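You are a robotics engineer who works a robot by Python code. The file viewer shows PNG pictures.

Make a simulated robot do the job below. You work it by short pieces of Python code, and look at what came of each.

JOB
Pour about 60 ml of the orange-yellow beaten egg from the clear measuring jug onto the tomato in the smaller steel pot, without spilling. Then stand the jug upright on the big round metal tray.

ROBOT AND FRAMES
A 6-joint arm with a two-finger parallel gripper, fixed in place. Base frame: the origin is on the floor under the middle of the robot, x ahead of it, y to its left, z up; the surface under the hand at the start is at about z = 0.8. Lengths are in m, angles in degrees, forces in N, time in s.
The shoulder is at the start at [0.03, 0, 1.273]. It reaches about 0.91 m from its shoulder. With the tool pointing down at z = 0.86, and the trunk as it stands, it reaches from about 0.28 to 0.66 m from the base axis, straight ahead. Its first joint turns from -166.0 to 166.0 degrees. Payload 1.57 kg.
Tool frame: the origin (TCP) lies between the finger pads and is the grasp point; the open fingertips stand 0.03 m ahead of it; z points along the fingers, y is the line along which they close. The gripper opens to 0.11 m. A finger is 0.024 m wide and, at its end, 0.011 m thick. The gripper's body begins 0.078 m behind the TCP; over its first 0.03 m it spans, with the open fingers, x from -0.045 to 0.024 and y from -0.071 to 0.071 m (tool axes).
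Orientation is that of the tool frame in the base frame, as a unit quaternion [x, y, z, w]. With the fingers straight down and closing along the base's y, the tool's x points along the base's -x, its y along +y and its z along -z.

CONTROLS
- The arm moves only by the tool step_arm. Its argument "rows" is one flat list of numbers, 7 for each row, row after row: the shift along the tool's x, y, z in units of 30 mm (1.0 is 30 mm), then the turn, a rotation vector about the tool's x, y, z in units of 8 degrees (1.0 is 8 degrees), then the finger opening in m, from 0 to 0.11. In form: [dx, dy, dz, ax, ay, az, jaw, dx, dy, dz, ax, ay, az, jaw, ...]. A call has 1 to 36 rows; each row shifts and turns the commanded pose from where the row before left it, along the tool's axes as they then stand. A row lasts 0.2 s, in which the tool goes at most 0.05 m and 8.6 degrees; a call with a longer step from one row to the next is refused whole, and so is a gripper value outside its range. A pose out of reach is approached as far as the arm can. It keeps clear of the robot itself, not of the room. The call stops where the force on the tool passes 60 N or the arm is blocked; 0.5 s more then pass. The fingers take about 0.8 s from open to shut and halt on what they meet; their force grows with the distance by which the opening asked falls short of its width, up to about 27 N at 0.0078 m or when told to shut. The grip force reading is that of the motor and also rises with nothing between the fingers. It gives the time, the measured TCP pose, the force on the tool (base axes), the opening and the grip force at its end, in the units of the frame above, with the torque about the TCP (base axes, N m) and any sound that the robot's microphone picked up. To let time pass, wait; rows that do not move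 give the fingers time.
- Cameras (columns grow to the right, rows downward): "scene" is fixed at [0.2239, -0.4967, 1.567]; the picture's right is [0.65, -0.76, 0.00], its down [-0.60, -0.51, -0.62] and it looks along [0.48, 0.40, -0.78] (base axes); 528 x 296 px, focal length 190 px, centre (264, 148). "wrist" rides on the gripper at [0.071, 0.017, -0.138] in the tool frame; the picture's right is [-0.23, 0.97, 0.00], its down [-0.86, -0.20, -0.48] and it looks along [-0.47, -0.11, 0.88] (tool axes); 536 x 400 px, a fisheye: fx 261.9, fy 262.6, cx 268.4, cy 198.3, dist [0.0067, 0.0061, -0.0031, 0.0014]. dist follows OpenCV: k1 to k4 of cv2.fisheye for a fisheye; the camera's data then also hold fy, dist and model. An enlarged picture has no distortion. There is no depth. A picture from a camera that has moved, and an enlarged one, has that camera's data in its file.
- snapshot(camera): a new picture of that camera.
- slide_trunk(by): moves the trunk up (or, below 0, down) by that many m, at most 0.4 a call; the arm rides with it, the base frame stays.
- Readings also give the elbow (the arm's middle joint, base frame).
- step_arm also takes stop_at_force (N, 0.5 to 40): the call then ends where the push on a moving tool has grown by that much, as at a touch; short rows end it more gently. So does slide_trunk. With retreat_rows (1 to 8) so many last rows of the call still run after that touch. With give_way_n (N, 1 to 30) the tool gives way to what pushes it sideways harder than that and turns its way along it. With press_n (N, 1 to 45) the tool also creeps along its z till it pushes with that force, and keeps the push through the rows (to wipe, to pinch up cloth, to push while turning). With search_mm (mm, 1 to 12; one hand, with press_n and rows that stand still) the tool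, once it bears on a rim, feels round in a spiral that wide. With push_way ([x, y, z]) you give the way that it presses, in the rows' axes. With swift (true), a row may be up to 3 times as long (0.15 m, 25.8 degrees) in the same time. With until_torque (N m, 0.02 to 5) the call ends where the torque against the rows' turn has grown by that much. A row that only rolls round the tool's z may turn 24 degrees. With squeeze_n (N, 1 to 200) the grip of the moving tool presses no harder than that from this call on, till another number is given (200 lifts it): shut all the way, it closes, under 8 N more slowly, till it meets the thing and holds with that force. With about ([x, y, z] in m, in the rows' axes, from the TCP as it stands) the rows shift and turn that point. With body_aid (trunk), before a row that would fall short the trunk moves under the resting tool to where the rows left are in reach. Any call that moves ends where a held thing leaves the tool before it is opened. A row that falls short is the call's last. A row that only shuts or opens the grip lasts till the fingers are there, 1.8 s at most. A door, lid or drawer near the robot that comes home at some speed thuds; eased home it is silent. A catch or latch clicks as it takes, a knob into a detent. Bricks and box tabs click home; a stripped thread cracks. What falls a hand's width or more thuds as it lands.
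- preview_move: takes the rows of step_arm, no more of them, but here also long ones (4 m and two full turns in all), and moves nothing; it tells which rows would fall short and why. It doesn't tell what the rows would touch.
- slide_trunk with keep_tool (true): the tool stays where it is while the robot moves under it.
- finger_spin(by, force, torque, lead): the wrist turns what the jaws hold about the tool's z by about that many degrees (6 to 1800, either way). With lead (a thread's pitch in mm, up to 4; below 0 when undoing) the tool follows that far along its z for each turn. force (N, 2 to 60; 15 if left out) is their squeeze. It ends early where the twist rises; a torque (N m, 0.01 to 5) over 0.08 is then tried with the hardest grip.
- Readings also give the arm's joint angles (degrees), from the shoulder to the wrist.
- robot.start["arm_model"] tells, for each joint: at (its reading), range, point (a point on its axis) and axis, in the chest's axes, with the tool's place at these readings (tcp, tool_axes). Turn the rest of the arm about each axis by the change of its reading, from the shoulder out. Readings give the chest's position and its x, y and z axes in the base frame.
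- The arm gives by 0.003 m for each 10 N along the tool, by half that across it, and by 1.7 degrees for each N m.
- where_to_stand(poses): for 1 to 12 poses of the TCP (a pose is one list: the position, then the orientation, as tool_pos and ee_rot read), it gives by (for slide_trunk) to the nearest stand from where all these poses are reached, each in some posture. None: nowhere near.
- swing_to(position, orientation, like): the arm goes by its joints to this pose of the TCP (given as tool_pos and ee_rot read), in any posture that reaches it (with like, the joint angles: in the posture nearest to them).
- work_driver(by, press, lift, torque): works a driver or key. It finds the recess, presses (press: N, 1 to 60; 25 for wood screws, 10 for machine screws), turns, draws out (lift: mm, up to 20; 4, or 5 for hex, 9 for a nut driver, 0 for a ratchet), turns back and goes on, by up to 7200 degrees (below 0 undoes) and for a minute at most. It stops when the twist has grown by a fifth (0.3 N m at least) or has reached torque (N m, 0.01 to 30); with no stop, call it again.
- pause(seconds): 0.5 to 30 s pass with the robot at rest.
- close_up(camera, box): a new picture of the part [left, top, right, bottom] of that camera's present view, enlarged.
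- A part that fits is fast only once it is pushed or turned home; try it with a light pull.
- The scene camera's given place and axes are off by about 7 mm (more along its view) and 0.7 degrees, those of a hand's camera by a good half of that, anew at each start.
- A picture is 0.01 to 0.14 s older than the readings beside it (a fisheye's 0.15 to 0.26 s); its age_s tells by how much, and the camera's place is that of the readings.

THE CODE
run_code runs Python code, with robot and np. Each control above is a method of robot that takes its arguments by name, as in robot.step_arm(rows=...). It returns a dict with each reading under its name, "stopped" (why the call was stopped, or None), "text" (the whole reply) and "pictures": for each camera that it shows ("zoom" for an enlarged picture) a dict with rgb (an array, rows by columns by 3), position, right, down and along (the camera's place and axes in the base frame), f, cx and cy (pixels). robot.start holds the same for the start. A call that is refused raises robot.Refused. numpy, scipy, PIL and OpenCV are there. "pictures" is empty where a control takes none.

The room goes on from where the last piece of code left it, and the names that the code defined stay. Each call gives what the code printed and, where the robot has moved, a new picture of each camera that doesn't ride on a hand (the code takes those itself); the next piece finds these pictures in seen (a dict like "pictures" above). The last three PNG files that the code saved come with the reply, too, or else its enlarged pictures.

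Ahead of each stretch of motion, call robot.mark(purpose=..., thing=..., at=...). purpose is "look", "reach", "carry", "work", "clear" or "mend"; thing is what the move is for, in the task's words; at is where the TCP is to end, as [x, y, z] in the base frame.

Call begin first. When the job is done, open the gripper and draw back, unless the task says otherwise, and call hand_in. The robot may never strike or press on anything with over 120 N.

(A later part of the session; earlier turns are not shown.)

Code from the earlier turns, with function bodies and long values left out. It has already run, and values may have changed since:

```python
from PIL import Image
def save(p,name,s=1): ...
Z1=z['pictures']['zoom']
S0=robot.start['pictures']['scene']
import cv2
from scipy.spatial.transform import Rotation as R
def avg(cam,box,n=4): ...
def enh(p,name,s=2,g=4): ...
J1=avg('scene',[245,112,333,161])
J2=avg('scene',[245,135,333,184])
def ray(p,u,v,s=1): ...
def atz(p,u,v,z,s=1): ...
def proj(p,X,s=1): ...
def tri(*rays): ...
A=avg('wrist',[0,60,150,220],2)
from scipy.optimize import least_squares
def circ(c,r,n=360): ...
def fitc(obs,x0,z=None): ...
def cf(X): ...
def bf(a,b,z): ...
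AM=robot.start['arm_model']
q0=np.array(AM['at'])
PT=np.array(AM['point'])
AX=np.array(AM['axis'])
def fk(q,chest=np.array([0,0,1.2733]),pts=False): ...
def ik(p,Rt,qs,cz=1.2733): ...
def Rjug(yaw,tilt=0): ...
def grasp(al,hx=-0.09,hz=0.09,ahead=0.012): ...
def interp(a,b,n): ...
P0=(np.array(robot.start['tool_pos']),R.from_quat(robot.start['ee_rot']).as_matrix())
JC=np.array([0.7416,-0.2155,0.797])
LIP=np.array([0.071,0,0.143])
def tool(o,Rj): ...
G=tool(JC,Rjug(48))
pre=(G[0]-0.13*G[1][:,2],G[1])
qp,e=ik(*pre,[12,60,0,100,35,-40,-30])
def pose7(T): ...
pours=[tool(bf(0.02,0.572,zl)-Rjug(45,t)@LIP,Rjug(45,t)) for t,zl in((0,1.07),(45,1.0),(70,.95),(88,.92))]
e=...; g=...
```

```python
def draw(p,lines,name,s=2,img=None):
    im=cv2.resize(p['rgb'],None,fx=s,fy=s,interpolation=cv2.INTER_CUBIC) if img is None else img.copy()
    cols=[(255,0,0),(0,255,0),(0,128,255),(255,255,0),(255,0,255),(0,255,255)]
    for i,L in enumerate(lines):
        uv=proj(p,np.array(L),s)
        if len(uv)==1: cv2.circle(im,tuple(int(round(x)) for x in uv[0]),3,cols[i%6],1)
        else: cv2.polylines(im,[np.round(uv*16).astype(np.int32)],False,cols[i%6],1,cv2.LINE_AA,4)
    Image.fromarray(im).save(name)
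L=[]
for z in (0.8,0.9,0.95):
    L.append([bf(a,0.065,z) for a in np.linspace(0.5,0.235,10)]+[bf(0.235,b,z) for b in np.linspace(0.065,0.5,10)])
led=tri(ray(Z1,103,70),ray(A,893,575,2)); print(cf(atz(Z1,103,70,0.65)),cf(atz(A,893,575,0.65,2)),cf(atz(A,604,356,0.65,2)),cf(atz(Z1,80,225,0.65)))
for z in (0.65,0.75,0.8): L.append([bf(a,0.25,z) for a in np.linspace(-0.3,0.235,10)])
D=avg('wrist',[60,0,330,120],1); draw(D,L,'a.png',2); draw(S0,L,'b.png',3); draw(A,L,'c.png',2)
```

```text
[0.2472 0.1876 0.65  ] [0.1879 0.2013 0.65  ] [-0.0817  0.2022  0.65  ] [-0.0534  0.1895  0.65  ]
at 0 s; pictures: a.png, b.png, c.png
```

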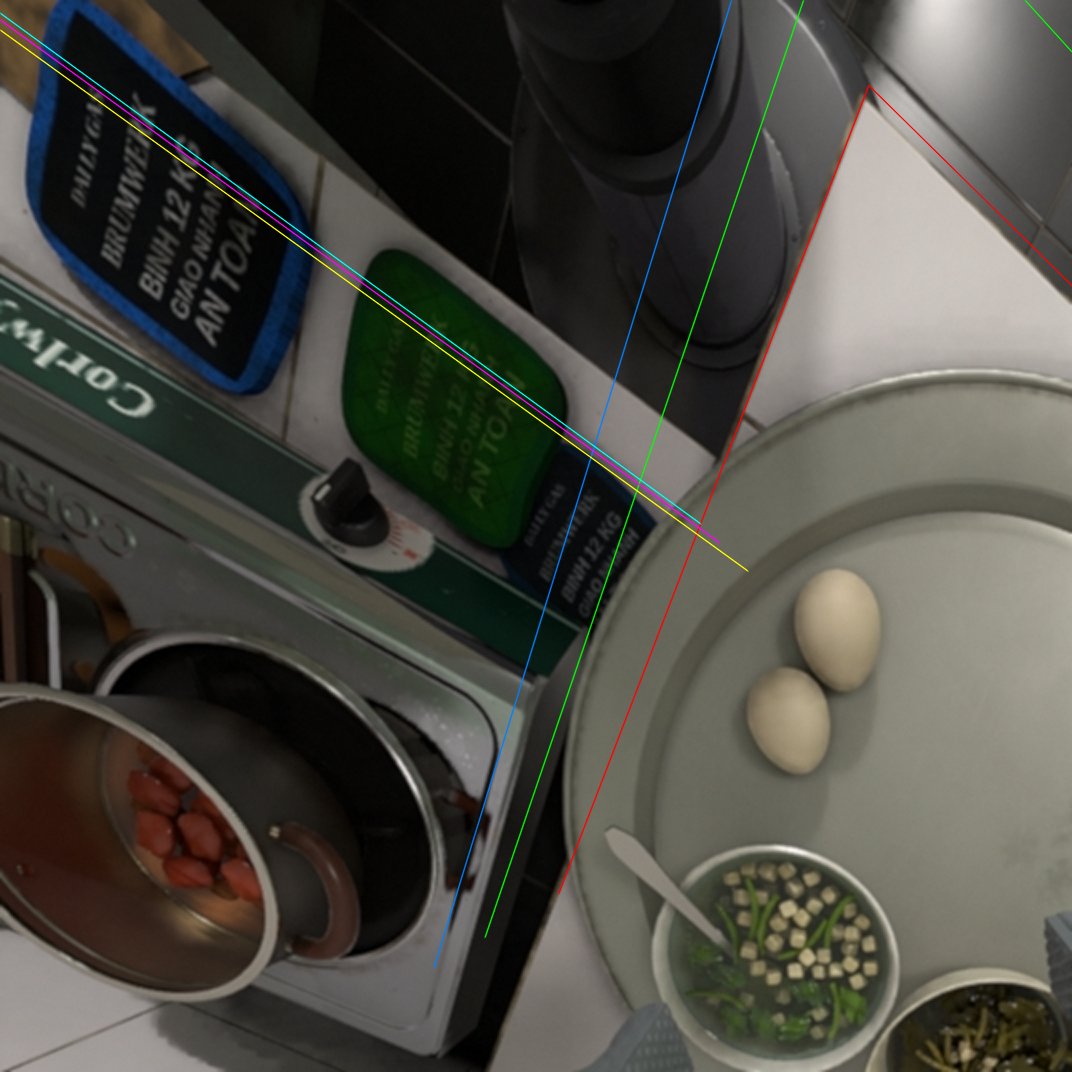

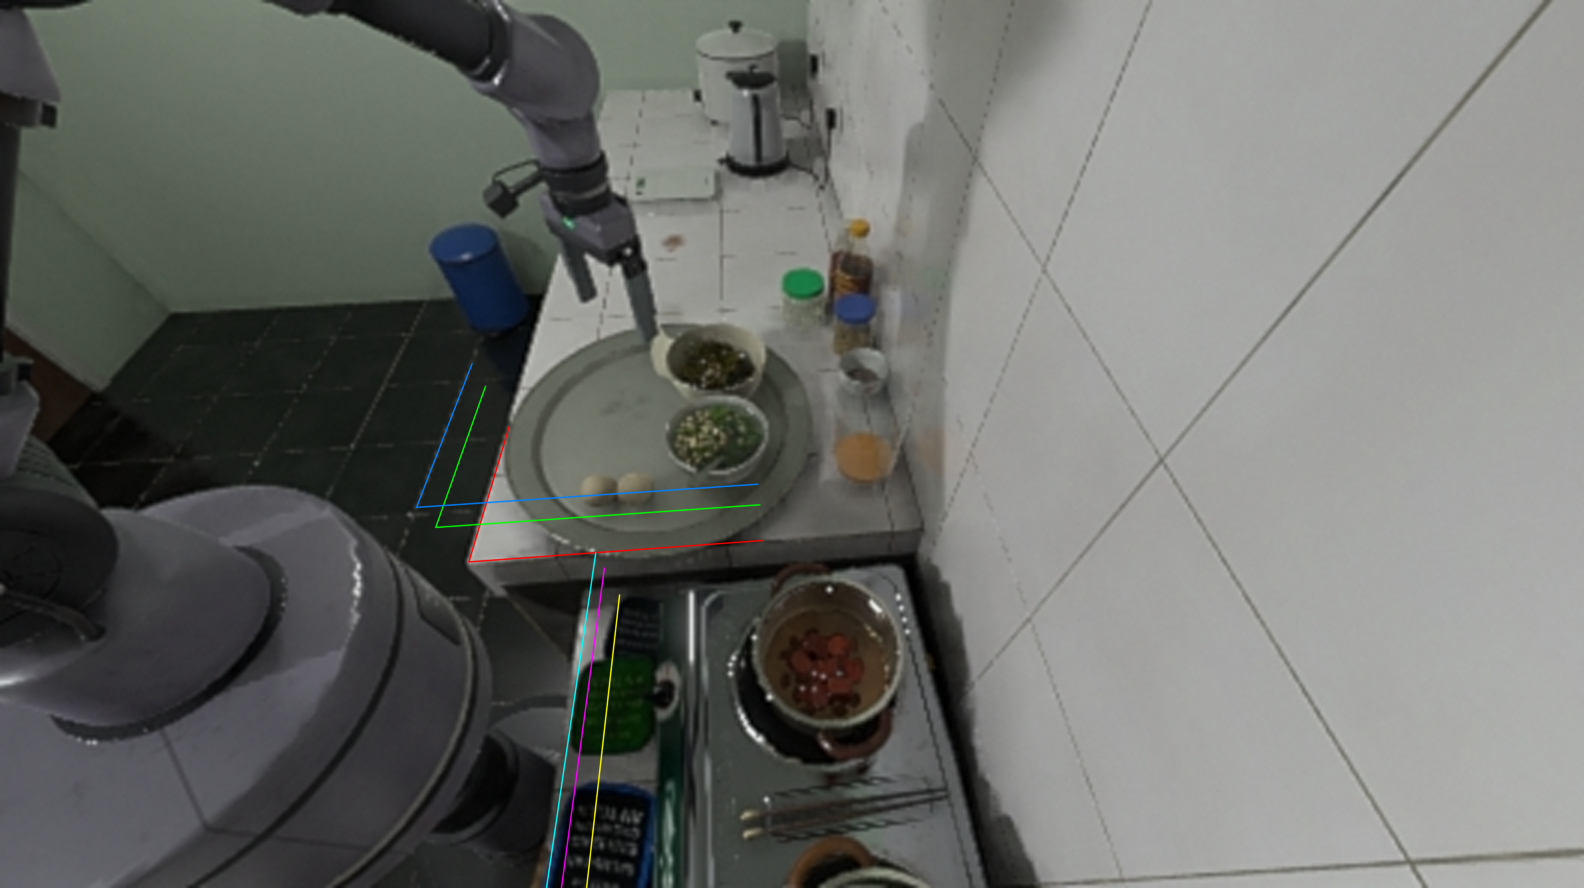

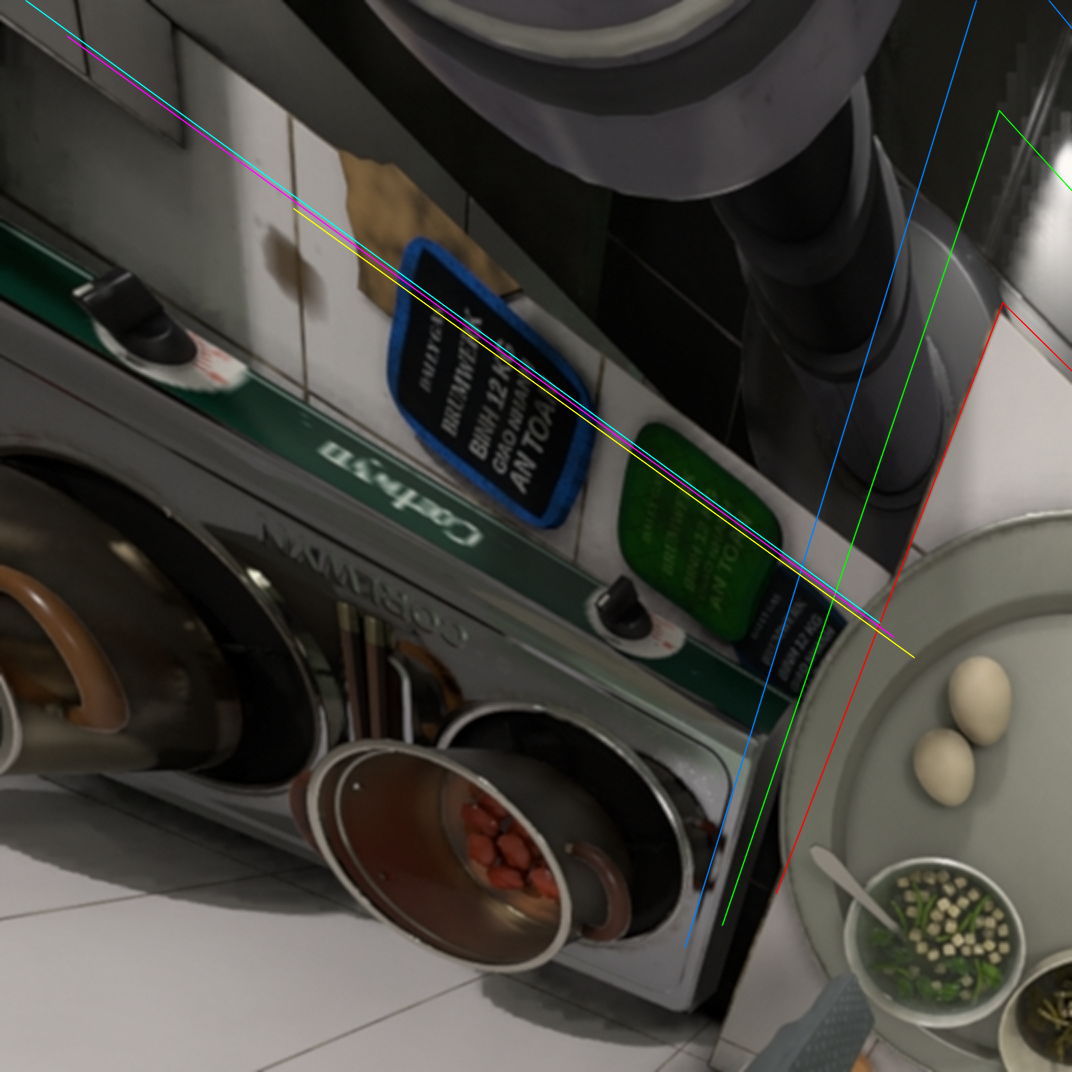

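```python
cz=1.1733
for al in (35,40):
    g=grasp(al)
    G=tool(JC,Rjug(48)); pre=(G[0]-0.13*G[1][:,2],G[1])
    qp,e=ik(*pre,[12,60,0,100,35,-40,-30],cz); print(al,qp,e)
    for s in np.linspace(0,1,11):
        p,Rt=fk(q0+(qp-q0)*s,np.array([0,0,cz]))
        print(round(s,1),cf(p),'tipL',cf(p+Rt@[0,0.06,0.03]),'tipR',cf(p+Rt@[0,-0.06,0.03]),'cam',cf(p+Rt@[0.095,0.017,-0.138]))
    lift=tool(JC+[-0.02,0.02,0.14],Rjug(48))
    over=tool(bf(0.0,0.572,0.95),Rjug(45))
    pours=[tool(bf(0.02,0.572,zl)-Rjug(45,t)@LIP,Rjug(45,t)) for t,zl in((45,1.02),(70,.95),(85,.93))]
    pl=tool(np.array([0.54,0.18,0.95]),Rjug(95)); pl2=tool(np.array([0.54,0.18,0.805]),Rjug(95))
    q=qp; cur=pre
    for n,T in [('G',G),('lift',lift),('over',over)]+[('pour',p) for p in pours]+[('over',over),('pl',pl),('pl2',pl2)]:
        qs=[]
        for T2 in interp(cur,T,8): q,e=ik(*T2,q,cz); qs.append(q)
        cur=T; print(' ',n,T[0],q.round(0),round(e,4),'min|j6|',np.abs(np.array(qs)[:,5]).min().round(0))
```

```text
35 [  9.7284  45.4868   0.     112.4682  57.0757 -43.7802  -7.7936] 1.0162554503001495e-09
0.0 [0.4081 0.3355 1.0306] tipL [0.4506 0.293  1.0006] tipR [0.3657 0.3779 1.0006] cam [0.353  0.2563 1.1686]
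0.1 [0.4231 0.3499 1.0133] tipL [0.4697 0.3094 0.9871] tipR [0.383  0.392  0.9798] cam [0.3554 0.2656 1.1423]
0.2 [0.4348 0.3682 0.9993] tipL [0.4858 0.3309 0.9766] tipR [0.3965 0.41   0.9635] cam [0.3582 0.2756 1.1173]
0.3 [0.4417 0.3905 0.9884] tipL [0.4968 0.3576 0.9688] tipR [0.4042 0.4319 0.9513] cam [0.3607 0.2869 1.0937]
0.4 [0.4422 0.4163 0.9801] tipL [0.501  0.389  0.9629] tipR [0.4045 0.4574 0.9428] cam [0.3618 0.3    1.0716]
0.5 [0.435  0.4448 0.9739] tipL [0.4969 0.4241 0.9585] tipR [0.3959 0.4854 0.9374] cam [0.3603 0.315  1.051 ]
0.6 [0.4192 0.4743 0.9694] tipL [0.4835 0.4612 0.9552] tipR [0.3777 0.514  0.9348] cam [0.3552 0.3316 1.0318]
0.7 [0.3947 0.503  0.9666] tipL [0.4602 0.4981 0.9527] tipR [0.3496 0.5412 0.9348] cam [0.3455 0.3491 1.014 ]
0.8 [0.3619 0.529  0.9653] tipL [0.4273 0.5328 0.951 ] tipR [0.3125 0.5647 0.9373] cam [0.3306 0.3667 0.9976]
0.9 [0.3217 0.5502 0.9658] tipL [0.3858 0.5629 0.9504] tipR [0.2677 0.5825 0.9427] cam [0.3101 0.3831 0.9828]
1.0 [0.276  0.5653 0.9684] tipL [0.3372 0.5867 0.9512] tipR [0.2174 0.593  0.9512] cam [0.2843 0.3971 0.9698]
  G [ 0.6741 -0.2758  0.8939] [ 16.  64.   0.  85.  55. -35. -17.] 0.0 min|j6| 35.0
  lift [ 0.6541 -0.2558  1.0339] [ 14.  44.   0.  97.  69. -29. -35.] 0.0 min|j6| 29.0
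  over [ 0.3339 -0.4612  1.0469] [ 63.  28.   0. 127. -19. -37.  24.] 0.0 min|j6| 30.0
  pour [ 0.3081 -0.4869  1.1012] [ 53.  25.   0. 130.  38. -49. -49.] 0.0 min|j6| 35.0
  pour [ 0.3421 -0.453   1.0855] [ 40.  36.   0. 130.  64. -80. -60.] 0.0 min|j6| 53.0
  pour [ 0.3692 -0.4258  1.0864] [ 32.  42.   0. 127.  78. -96. -65.] 0.0 min|j6| 82.0
  over [ 0.3339 -0.4612  1.0469] [ 63.  28.   0. 127. -19. -37.  24.] 0.0 min|j6| 37.0
  pl [0.5381 0.0895 1.0469] [-13.  24.   0. 136.  22. -41.   6.] 0.0 min|j6| 41.0
  pl2 [0.5381 0.0895 0.9019] [-13.  51.   0. 130.  26. -66.  18.] 0.0 min|j6| 45.0
40 [ 11.1487  43.1933   0.     109.2418  62.6008 -33.6842 -20.651 ] 1.7001990537477185e-08
0.0 [0.4081 0.3355 1.0306] tipL [0.4506 0.293  1.0006] tipR [0.3657 0.3779 1.0006] cam [0.353  0.2563 1.1686]
0.1 [0.4237 0.3485 1.0168] tipL [0.4702 0.3075 0.9912] tipR [0.384  0.3906 0.9827] cam [0.355  0.266  1.1465]
0.2 [0.4361 0.3662 1.0062] tipL [0.4867 0.3278 0.9846] tipR [0.3986 0.4078 0.9694] cam [0.3576 0.2767 1.1253]
0.3 [0.4438 0.3885 0.9984] tipL [0.4984 0.3541 0.9799] tipR [0.4075 0.4299 0.96  ] cam [0.3599 0.289  1.1051]
0.4 [0.4451 0.415  0.9926] tipL [0.5034 0.3857 0.9767] tipR [0.4089 0.4561 0.954 ] cam [0.3609 0.3031 1.0862]
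0.5 [0.4387 0.4445 0.9884] tipL [0.5    0.4216 0.9741] tipR [0.4011 0.4853 0.9506] cam [0.3595 0.3192 1.0684]
0.6 [0.4234 0.4755 0.9851] tipL [0.4873 0.4599 0.9717] tipR [0.3833 0.5154 0.9491] cam [0.3546 0.3369 1.0516]
0.7 [0.3991 0.506  0.9825] tipL [0.4643 0.4985 0.9689] tipR [0.3552 0.5442 0.9492] cam [0.3451 0.3556 1.0358]
0.8 [0.3657 0.5337 0.9804] tipL [0.4312 0.5351 0.9658] tipR [0.3172 0.5693 0.9508] cam [0.3305 0.3741 1.0208]
0.9 [0.3244 0.5566 0.9788] tipL [0.3885 0.5672 0.9623] tipR [0.2707 0.5881 0.9539] cam [0.3103 0.3912 1.0069]
1.0 [0.2764 0.5729 0.9783] tipL [0.3376 0.5927 0.959 ] tipR [0.2177 0.5989 0.959 ] cam [0.2847 0.4054 0.9942]
  G [ 0.6745 -0.2762  0.8947] [ 17.  63.   0.  83.  63. -27. -30.] 0.0 min|j6| 27.0
  lift [ 0.6545 -0.2562  1.0347] [ 15.  43.   0.  94.  85. -24. -55.] 0.0 min|j6| 24.0
  over [ 0.3343 -0.4616  1.0477] [ 62.  27.   0. 124. -28. -27.  28.] 0.0 min|j6| 22.0
  pour [ 0.309  -0.487   1.1018] [ 51.  24.   0. 127.  49. -44. -60.] 0.0 min|j6| 24.0
  pour [ 0.3431 -0.4529  1.0858] [ 37.  36.   0. 127.  72. -78. -66.] 0.0 min|j6| 48.0
  pour [ 0.3703 -0.4256  1.0864] [ 30.  43.   0. 124.  85. -95. -69.] 0.0 min|j6| 80.0
  over [ 0.3343 -0.4616  1.0477] [ 62.  27.   0. 124. -28. -27.  28.] 0.0 min|j6| 26.0
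  pl [0.5387 0.0895 1.0477] [-13.  23.   0. 133.  21. -30.  -0.] 0.0 min|j6| 30.0
  pl2 [0.5387 0.0895 0.9027] [-13.  48.   0. 129.  23. -55.  14.] 0.0 min|j6| 33.0
at 0 s; pictures: none, as the robot has not moved
```

```python
AL=37; g=grasp(AL)
G=tool(JC,Rjug(48)); pre=(G[0]-0.13*G[1][:,2],G[1])
qp,e=ik(*pre,[12,60,0,100,35,-40,-30],cz)
robot.mark(purpose='reach',thing='clear measuring jug',at=[float(x) for x in G[0]])
r=robot.slide_trunk(by=-0.1); print(r['text'])
if not r['stopped']:
    r=robot.swing_to(position=pose7(pre)[:3],orientation=pose7(pre)[3:],like=[float(x) for x in qp]); print(r['text']); print(pose7(pre))
W1=robot.snapshot(camera='wrist')['pictures']['wrist']; save(W1,'w1.png',2)
```

```text
clock: 1.8
tool_pos: [0.5252, 0.0521, 1.0305]
ee_rot: [0.001, 1.0, 0.0, 0.0]
wrist_force: [0.1, -0.2, 0.3]
moment: [-0.01, 0.01, -0.02]
finger_gap: 0.11
finger_force: 0.0
joint angles: [-5.9, 34.4, 0.0, 92.8, -16.7, 61.9, -10.8]
elbow: [0.2528, 0.0216, 1.4327]
trunk travel left (down, up): [-0.166, 0.424]
chest position: [0.0002, 0.0004, 1.1737]
chest axes: [[1.0, 0.0, 0.0], [0.0, 1.0, 0.0], [0.0, 0.0, 1.0]]
clock: 4.0
tool_pos: [0.5972, -0.206, 0.9732]
ee_rot: [0.319, 0.836, -0.159, 0.417]
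wrist_force: [-0.8, 0.0, 0.0]
moment: [-0.04, 0.02, 0.03]
finger_gap: 0.11
finger_force: 0.2
joint angles: [10.3, 44.5, 0.0, 111.4, 58.3, -39.6, -12.2]
elbow: [0.2902, -0.0463, 1.391]
trunk travel left (down, up): [-0.166, 0.424]
chest position: [0.0002, 0.0006, 1.1736]
chest axes: [[1.0, 0.0, 0.0], [0.0, 1.0, -0.0002], [0.0, 0.0002, 1.0]]
[0.5971009831914542, -0.20649944653309765, 0.9724577332875909, 0.32071579214495005, 0.8354932029914196, -0.15990299537575928, 0.4165615446651741]
at 4 s; pictures: scene, w1.png
```

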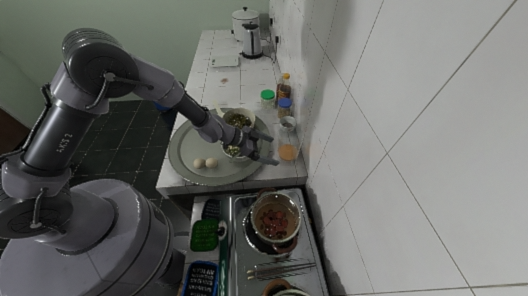

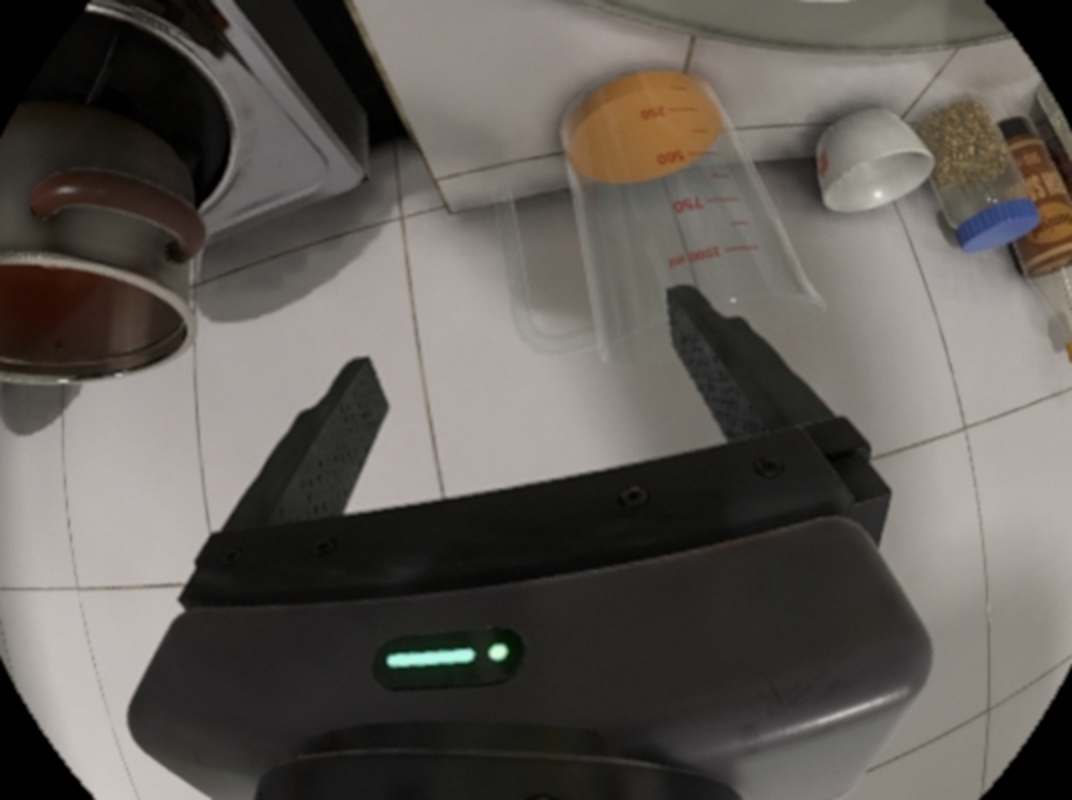

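```python
K1=avg('wrist',[235,15,425,205],4); save(K1,'k1.png',2)
K2=avg('wrist',[225,85,325,185],4); enh(K2,'k2.png',2,4)
K3=avg('wrist',[272,20,382,130],4); save(K3,'k3.png',2)
for p in (K1,K2,K3): print({k:v for k,v in p.items() if k not in('rgb','f32')})
```

```text
{'position': array([ 0.4924, -0.0916,  1.0002]), 'right': array([0.7508, 0.6353, 0.1808]), 'down': array([-0.035 , -0.2352,  0.9713]), 'along': array([ 0.6596, -0.7357, -0.1544]), 'f': 531.6, 'cx': 85.6, 'cy': 520.4, 'age_s': 0.211}
{'position': array([ 0.4924, -0.0916,  1.0002]), 'right': array([0.7508, 0.6353, 0.1808]), 'down': array([-0.035 , -0.2352,  0.9713]), 'along': array([ 0.6596, -0.7357, -0.1544]), 'f': 1286.6, 'cx': 231.7, 'cy': 601.0, 'age_s': 0.211}
{'position': array([ 0.4924, -0.0916,  1.0002]), 'right': array([0.7508, 0.6353, 0.1808]), 'down': array([-0.035 , -0.2352,  0.9713]), 'along': array([ 0.6596, -0.7357, -0.1544]), 'f': 888.9, 'cx': 14.7, 'cy': 772.3, 'age_s': 0.211}
at 4 s; pictures: k1.png, k2.png, k3.png
```

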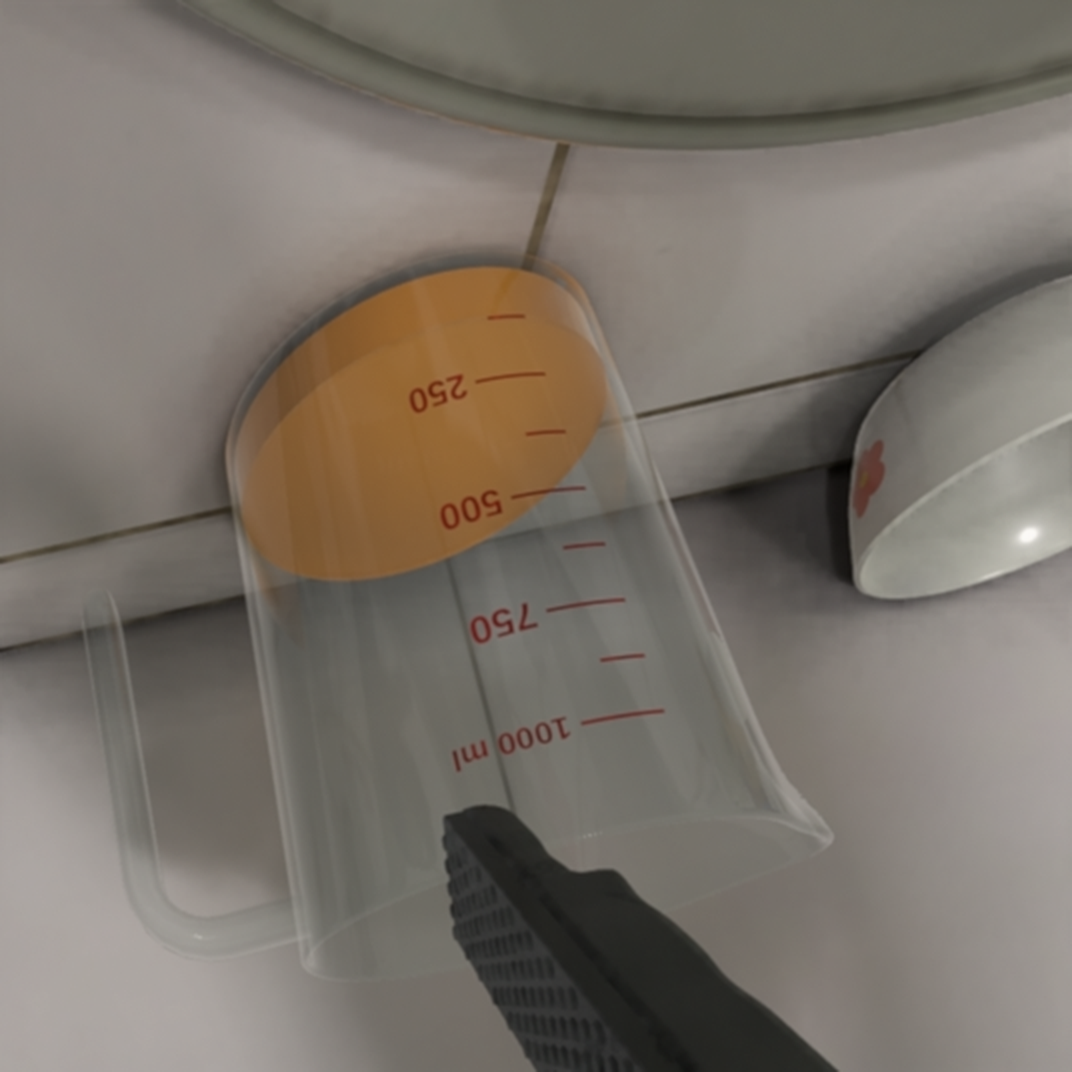

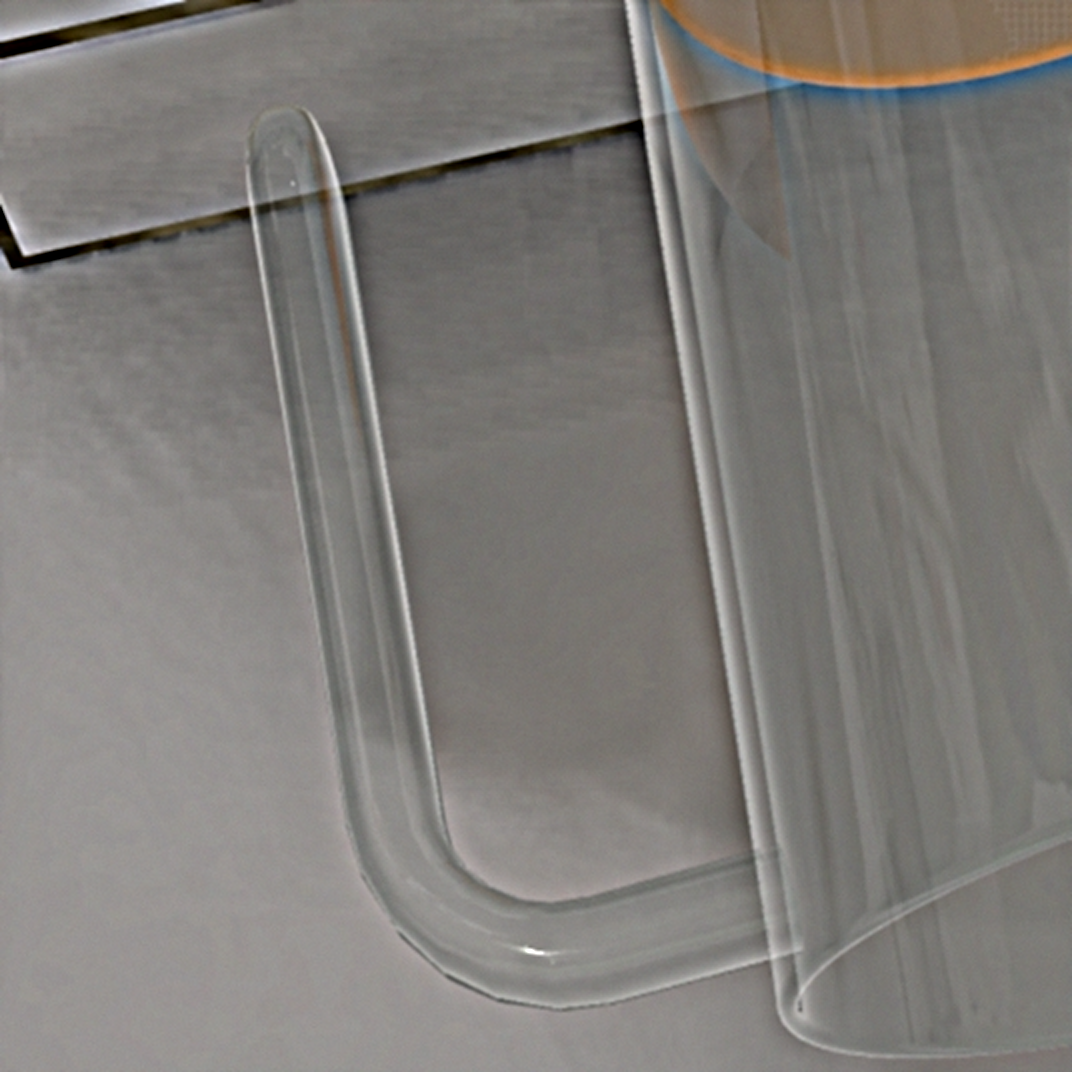

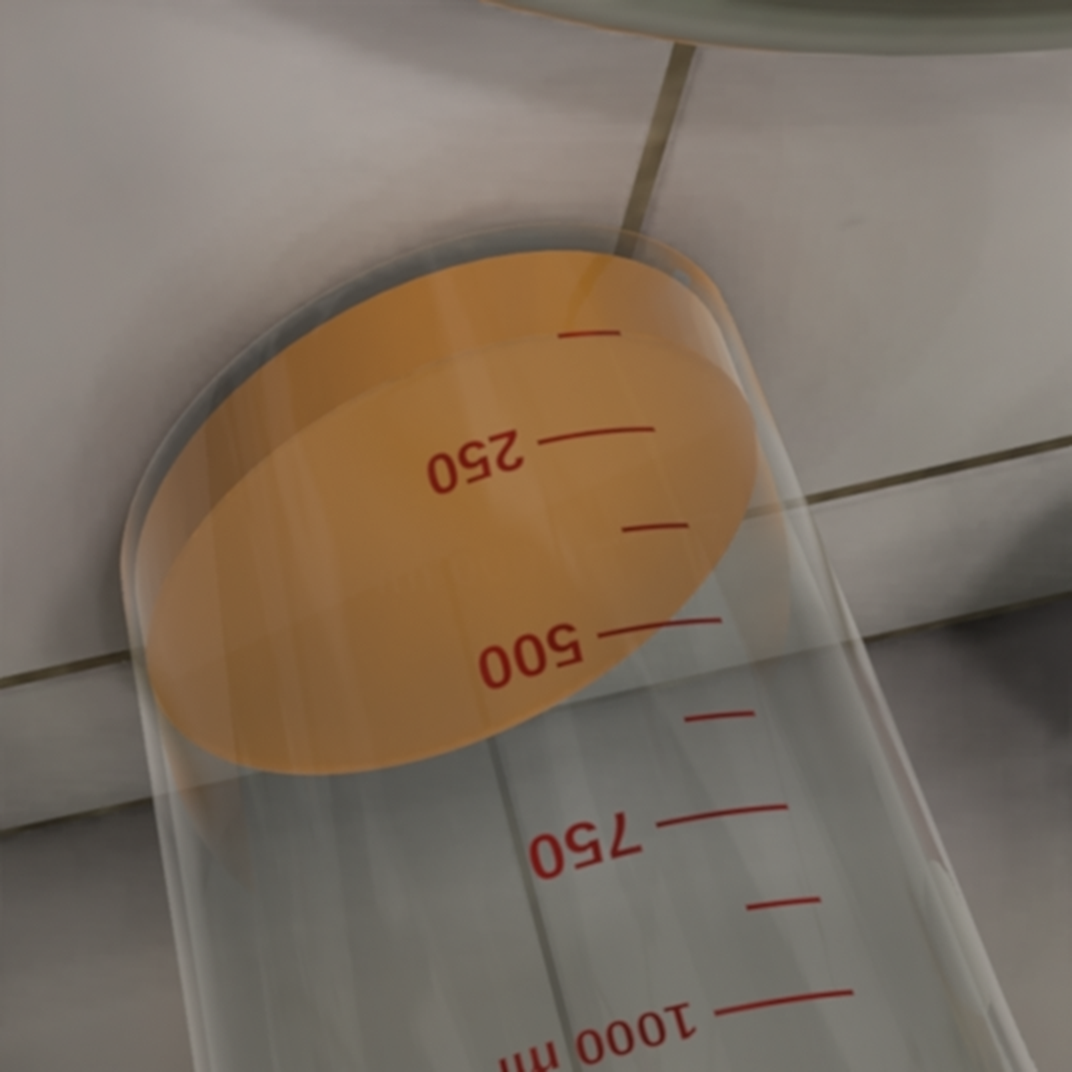

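```python
def orange(p,th=45):
    a=p.get('f32',p['rgb'].astype(float)); a=cv2.resize(a,None,fx=2,fy=2,interpolation=cv2.INTER_CUBIC)
    m=((a[...,0]-a[...,2])>th).astype(np.uint8); m=cv2.morphologyEx(m,cv2.MORPH_OPEN,cv2.getStructuringElement(cv2.MORPH_ELLIPSE,(31,31)))
    cs,_=cv2.findContours(m,cv2.RETR_EXTERNAL,cv2.CHAIN_APPROX_NONE); c=max(cs,key=cv2.contourArea); return c[:,0,:].astype(float)+0.5
def hulld(p,X,pts,s=2):
    h=cv2.convexHull(proj(p,X,s).astype(np.float32)); return np.array([cv2.pointPolygonTest(h,(float(u),float(v)),True) for u,v in pts])
cK=orange(K3,55)[::25]; cJ=orange(J2,28)[::20]
topK=[(175,568),(215,507),(300,430),(400,378),(500,343),(660,339),(720,368)]
topJ=[(520,302),(435,272),(603,272)]
silK1=[(229,490),(246,600),(275,790),(300,950),(600,322),(640,425),(700,572),(750,695)]
rimK1=[(340,922),(400,897),(560,838),(620,825),(700,815),(345,980),(420,975),(690,903)]
rimJ=[(390,265),(405,215),(425,340),(490,385),(560,396),(640,380),(695,330),(711,275),(690,225),(640,185)]
def f(x):
    cx,cy,z0,r0,k,d,H,t,ox,oy,oz=x
    off=np.array([ox,oy,oz])
    b=circ([cx,cy,z0],r0); tp=circ([cx,cy,z0+d],r0+k*d); ob=circ([cx,cy,z0],r0+t); rim=circ([cx,cy,z0+H],r0+k*H+t)
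    return np.r_[hulld(K3,np.r_[b,tp],cK)*0.5,hulld(K3,tp,topK),hulld(J2,np.r_[b,tp]+off,cJ)*0.5,hulld(J2,tp+off,topJ),hulld(K1,np.r_[ob,rim],silK1),hulld(K1,rim,rimK1)*0.5,hulld(J1,rim+off,rimJ)*0.5,off/0.004,(z0-0.803)/0.001]
s=least_squares(f,[.741,-.215,.803,.047,.07,.017,.137,.002,0.001,0.001,0.001],diff_step=1e-3,loss='soft_l1',x_scale=0.01); print(s.x,np.abs(s.fun).mean())
cx,cy,z0,r0,kk,d0,H,tw=s.x[:8]; OFF=s.x[8:]
def vol(h): return np.pi*h*(r0**2+r0*kk*h+(kk*h)**2/3)*1e6
print('V0',vol(d0))
marks=[(524,316),(545,374),(566,432),(585,488),(605,544),(625,600),(645,656),(664,711)]
from scipy.optimize import brentq
for i,(u,v) in enumerate(marks):
    o,dd=ray(K1,u,v,2); ts=np.linspace(0.15,0.4,25001); X=o+ts[:,None]*dd
    j=np.argmax(np.hypot(X[:,0]-cx,X[:,1]-cy)<r0+tw+kk*(X[:,2]-z0)); print(125*(i+1),X[j,2]-z0,vol(X[j,2]-z0))
J1c=dict(J1); J1c['position']=J1['position']-OFF; J2c=dict(J2); J2c['position']=J2['position']-OFF
sp=tri(ray(K1,832,838,2),ray(J1c,510,138,2)); he=tri(ray(K2,285,135,2),ray(J2c,578,372,2))
for X in (sp,he): v=X[0]-[cx,cy,z0]; print(X,np.hypot(*v[:2]),np.degrees(np.arctan2(v[1],v[0])),v[2])
draw(K1,[circ([cx,cy,z0],r0),circ([cx,cy,z0+d0],r0+kk*d0),circ([cx,cy,z0+H],r0+kk*H+tw)],'a.png')
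def cur_pose(r): return (np.array(r['tool_pos']),R.from_quat(r['ee_rot']).as_matrix())
T=cur_pose(r)
F=avg('wrist',[130,110,400,260],1)
draw(F,[[T[0]+T[1]@np.array(v) for v in [(-0.012,sg*0.055,-0.03),(-0.012,sg*0.055,0.03),(0.012,sg*0.055,0.03),(0.012,sg*0.066,0.03),(0.012,sg*0.055,0.03),(0.012,sg*0.055,-0.03)]] for sg in (1,-1)],'b.png')
```

```text
[ 0.7376 -0.2238  0.8037  0.0472  0.0709  0.0139  0.14    0.0027 -0.0004
  0.0071  0.0019] 2.1346650887502676
V0 99.14032212938812
125 0.016467214645246808 118.2697567356125
250 0.03231516803908596 237.61267244907162
375 0.047711965067890105 358.8650085870329
500 0.06216818999408169 477.57479318508234
625 0.07623670985941566 597.717219306128
750 0.08992940721010823 719.1074899750561
875 0.10326575221979761 841.6434122455321
1000 0.11602528286537817 962.9257304642363
(array([ 0.7892, -0.1695,  0.9403]), [0.0005, 0.0005]) 0.07492158017179362 46.466528845135294 0.13658274083992017
(array([ 0.6781, -0.2951,  0.8303]), [0.0001, 0.0001]) 0.09285312538135657 -129.8321056655399 0.02654926337966168
at 4 s; pictures: a.png, b.png
```

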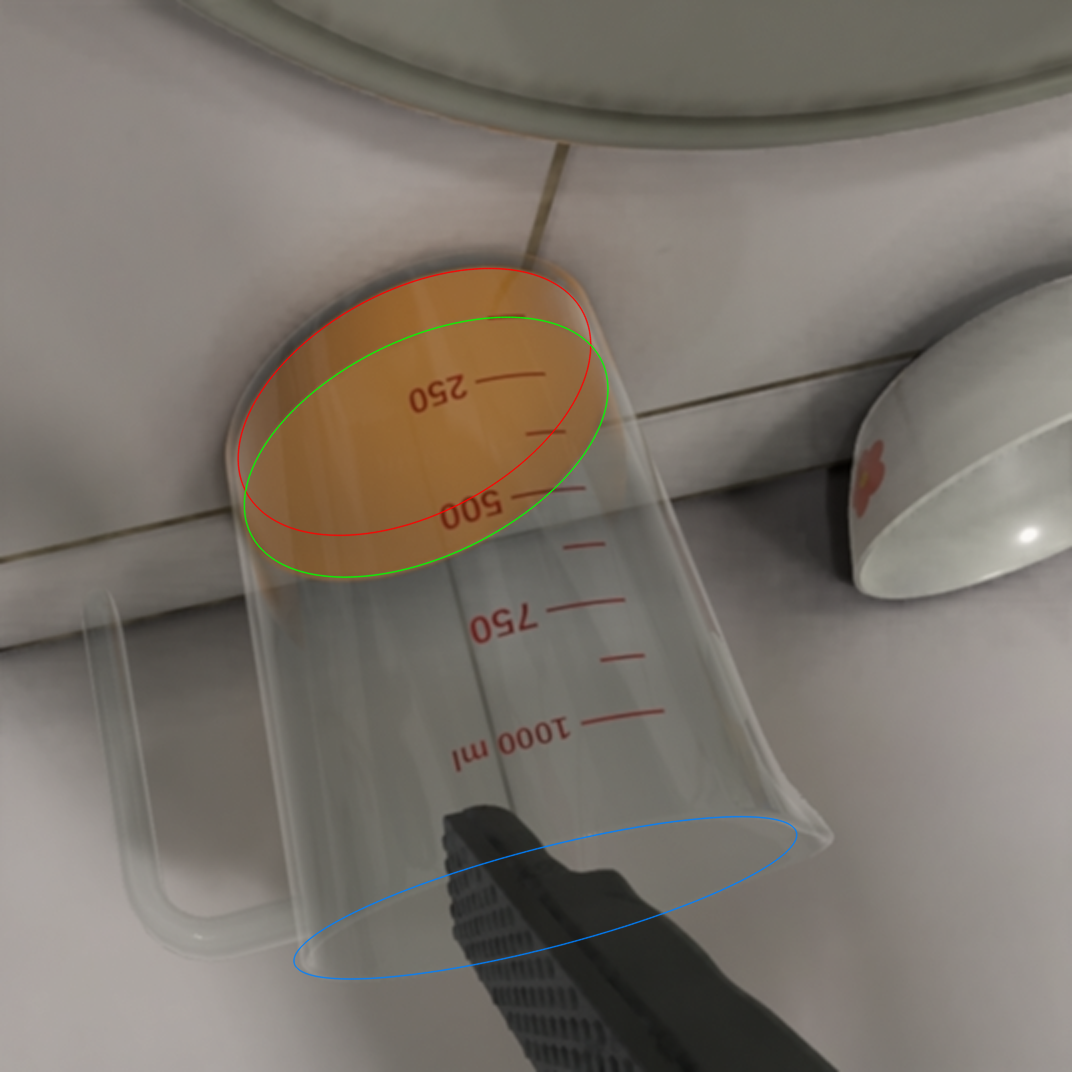

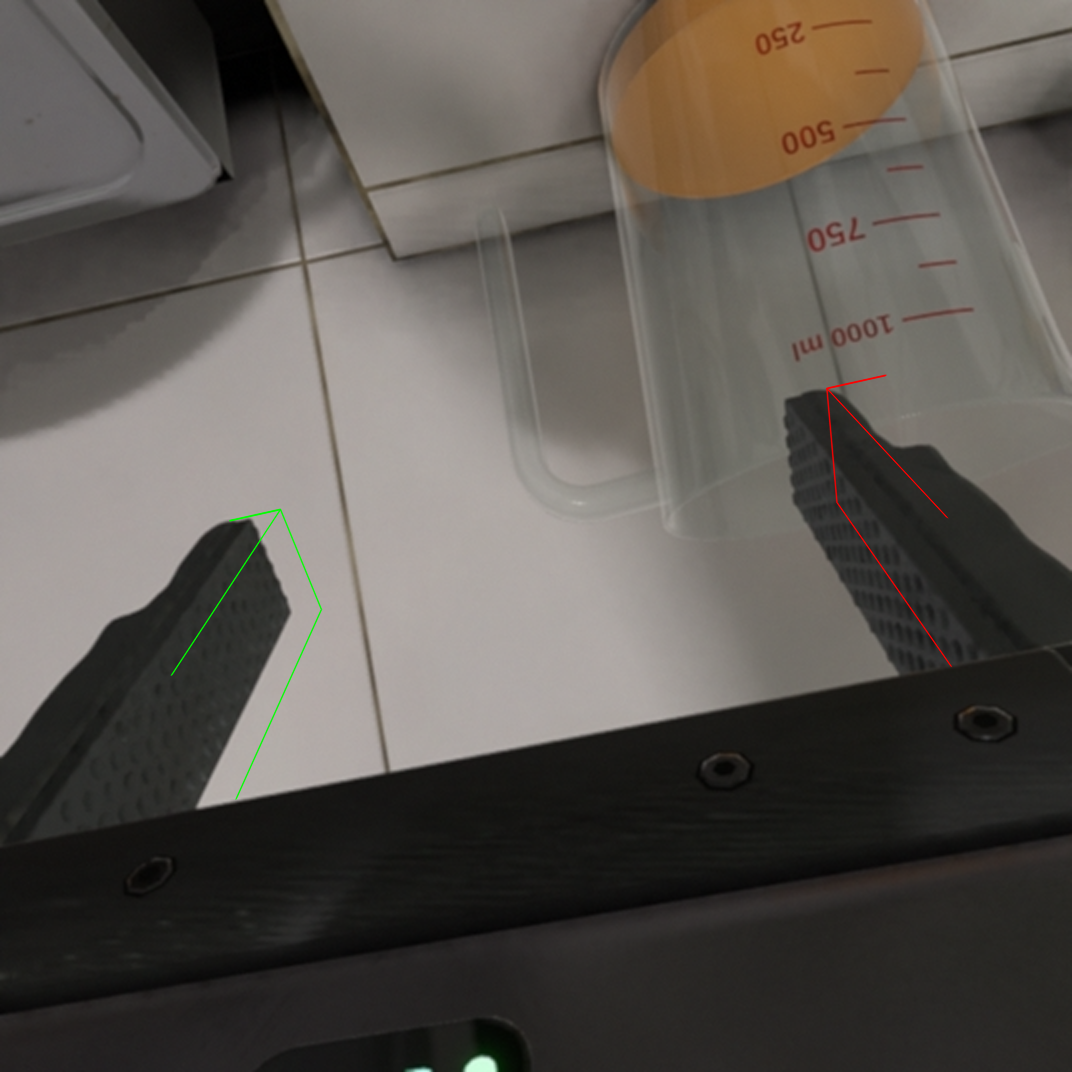

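```python
S1=avg('scene',[232,125,320,174],4); save(S1,'a.png',2)
def fing(T,gap): return [[T[0]+T[1]@np.array(v) for v in [(-0.012,sg*gap/2,-0.03),(-0.012,sg*gap/2,0.03),(0.012,sg*gap/2,0.03),(0.012,sg*gap/2,-0.03)]] for sg in (1,-1)]
draw(S1,fing(T,0.11),'b.png')
print([proj(S1,np.array(l),2) for l in fing(T,0.11)])
S2=avg('scene',[262,150,350,199],2); save(S2,'c.png',2)
T1=T
```

```text
[array([[370.2796, 108.3507],
       [505.7743, 164.4267],
       [463.7553, 204.113 ],
       [328.9017, 150.659 ]]), array([[418.4154, 368.6828],
       [564.3221, 418.4748],
       [517.4123, 457.0977],
       [372.1864, 410.0078]])]
at 4 s; pictures: a.png, b.png, c.png
```

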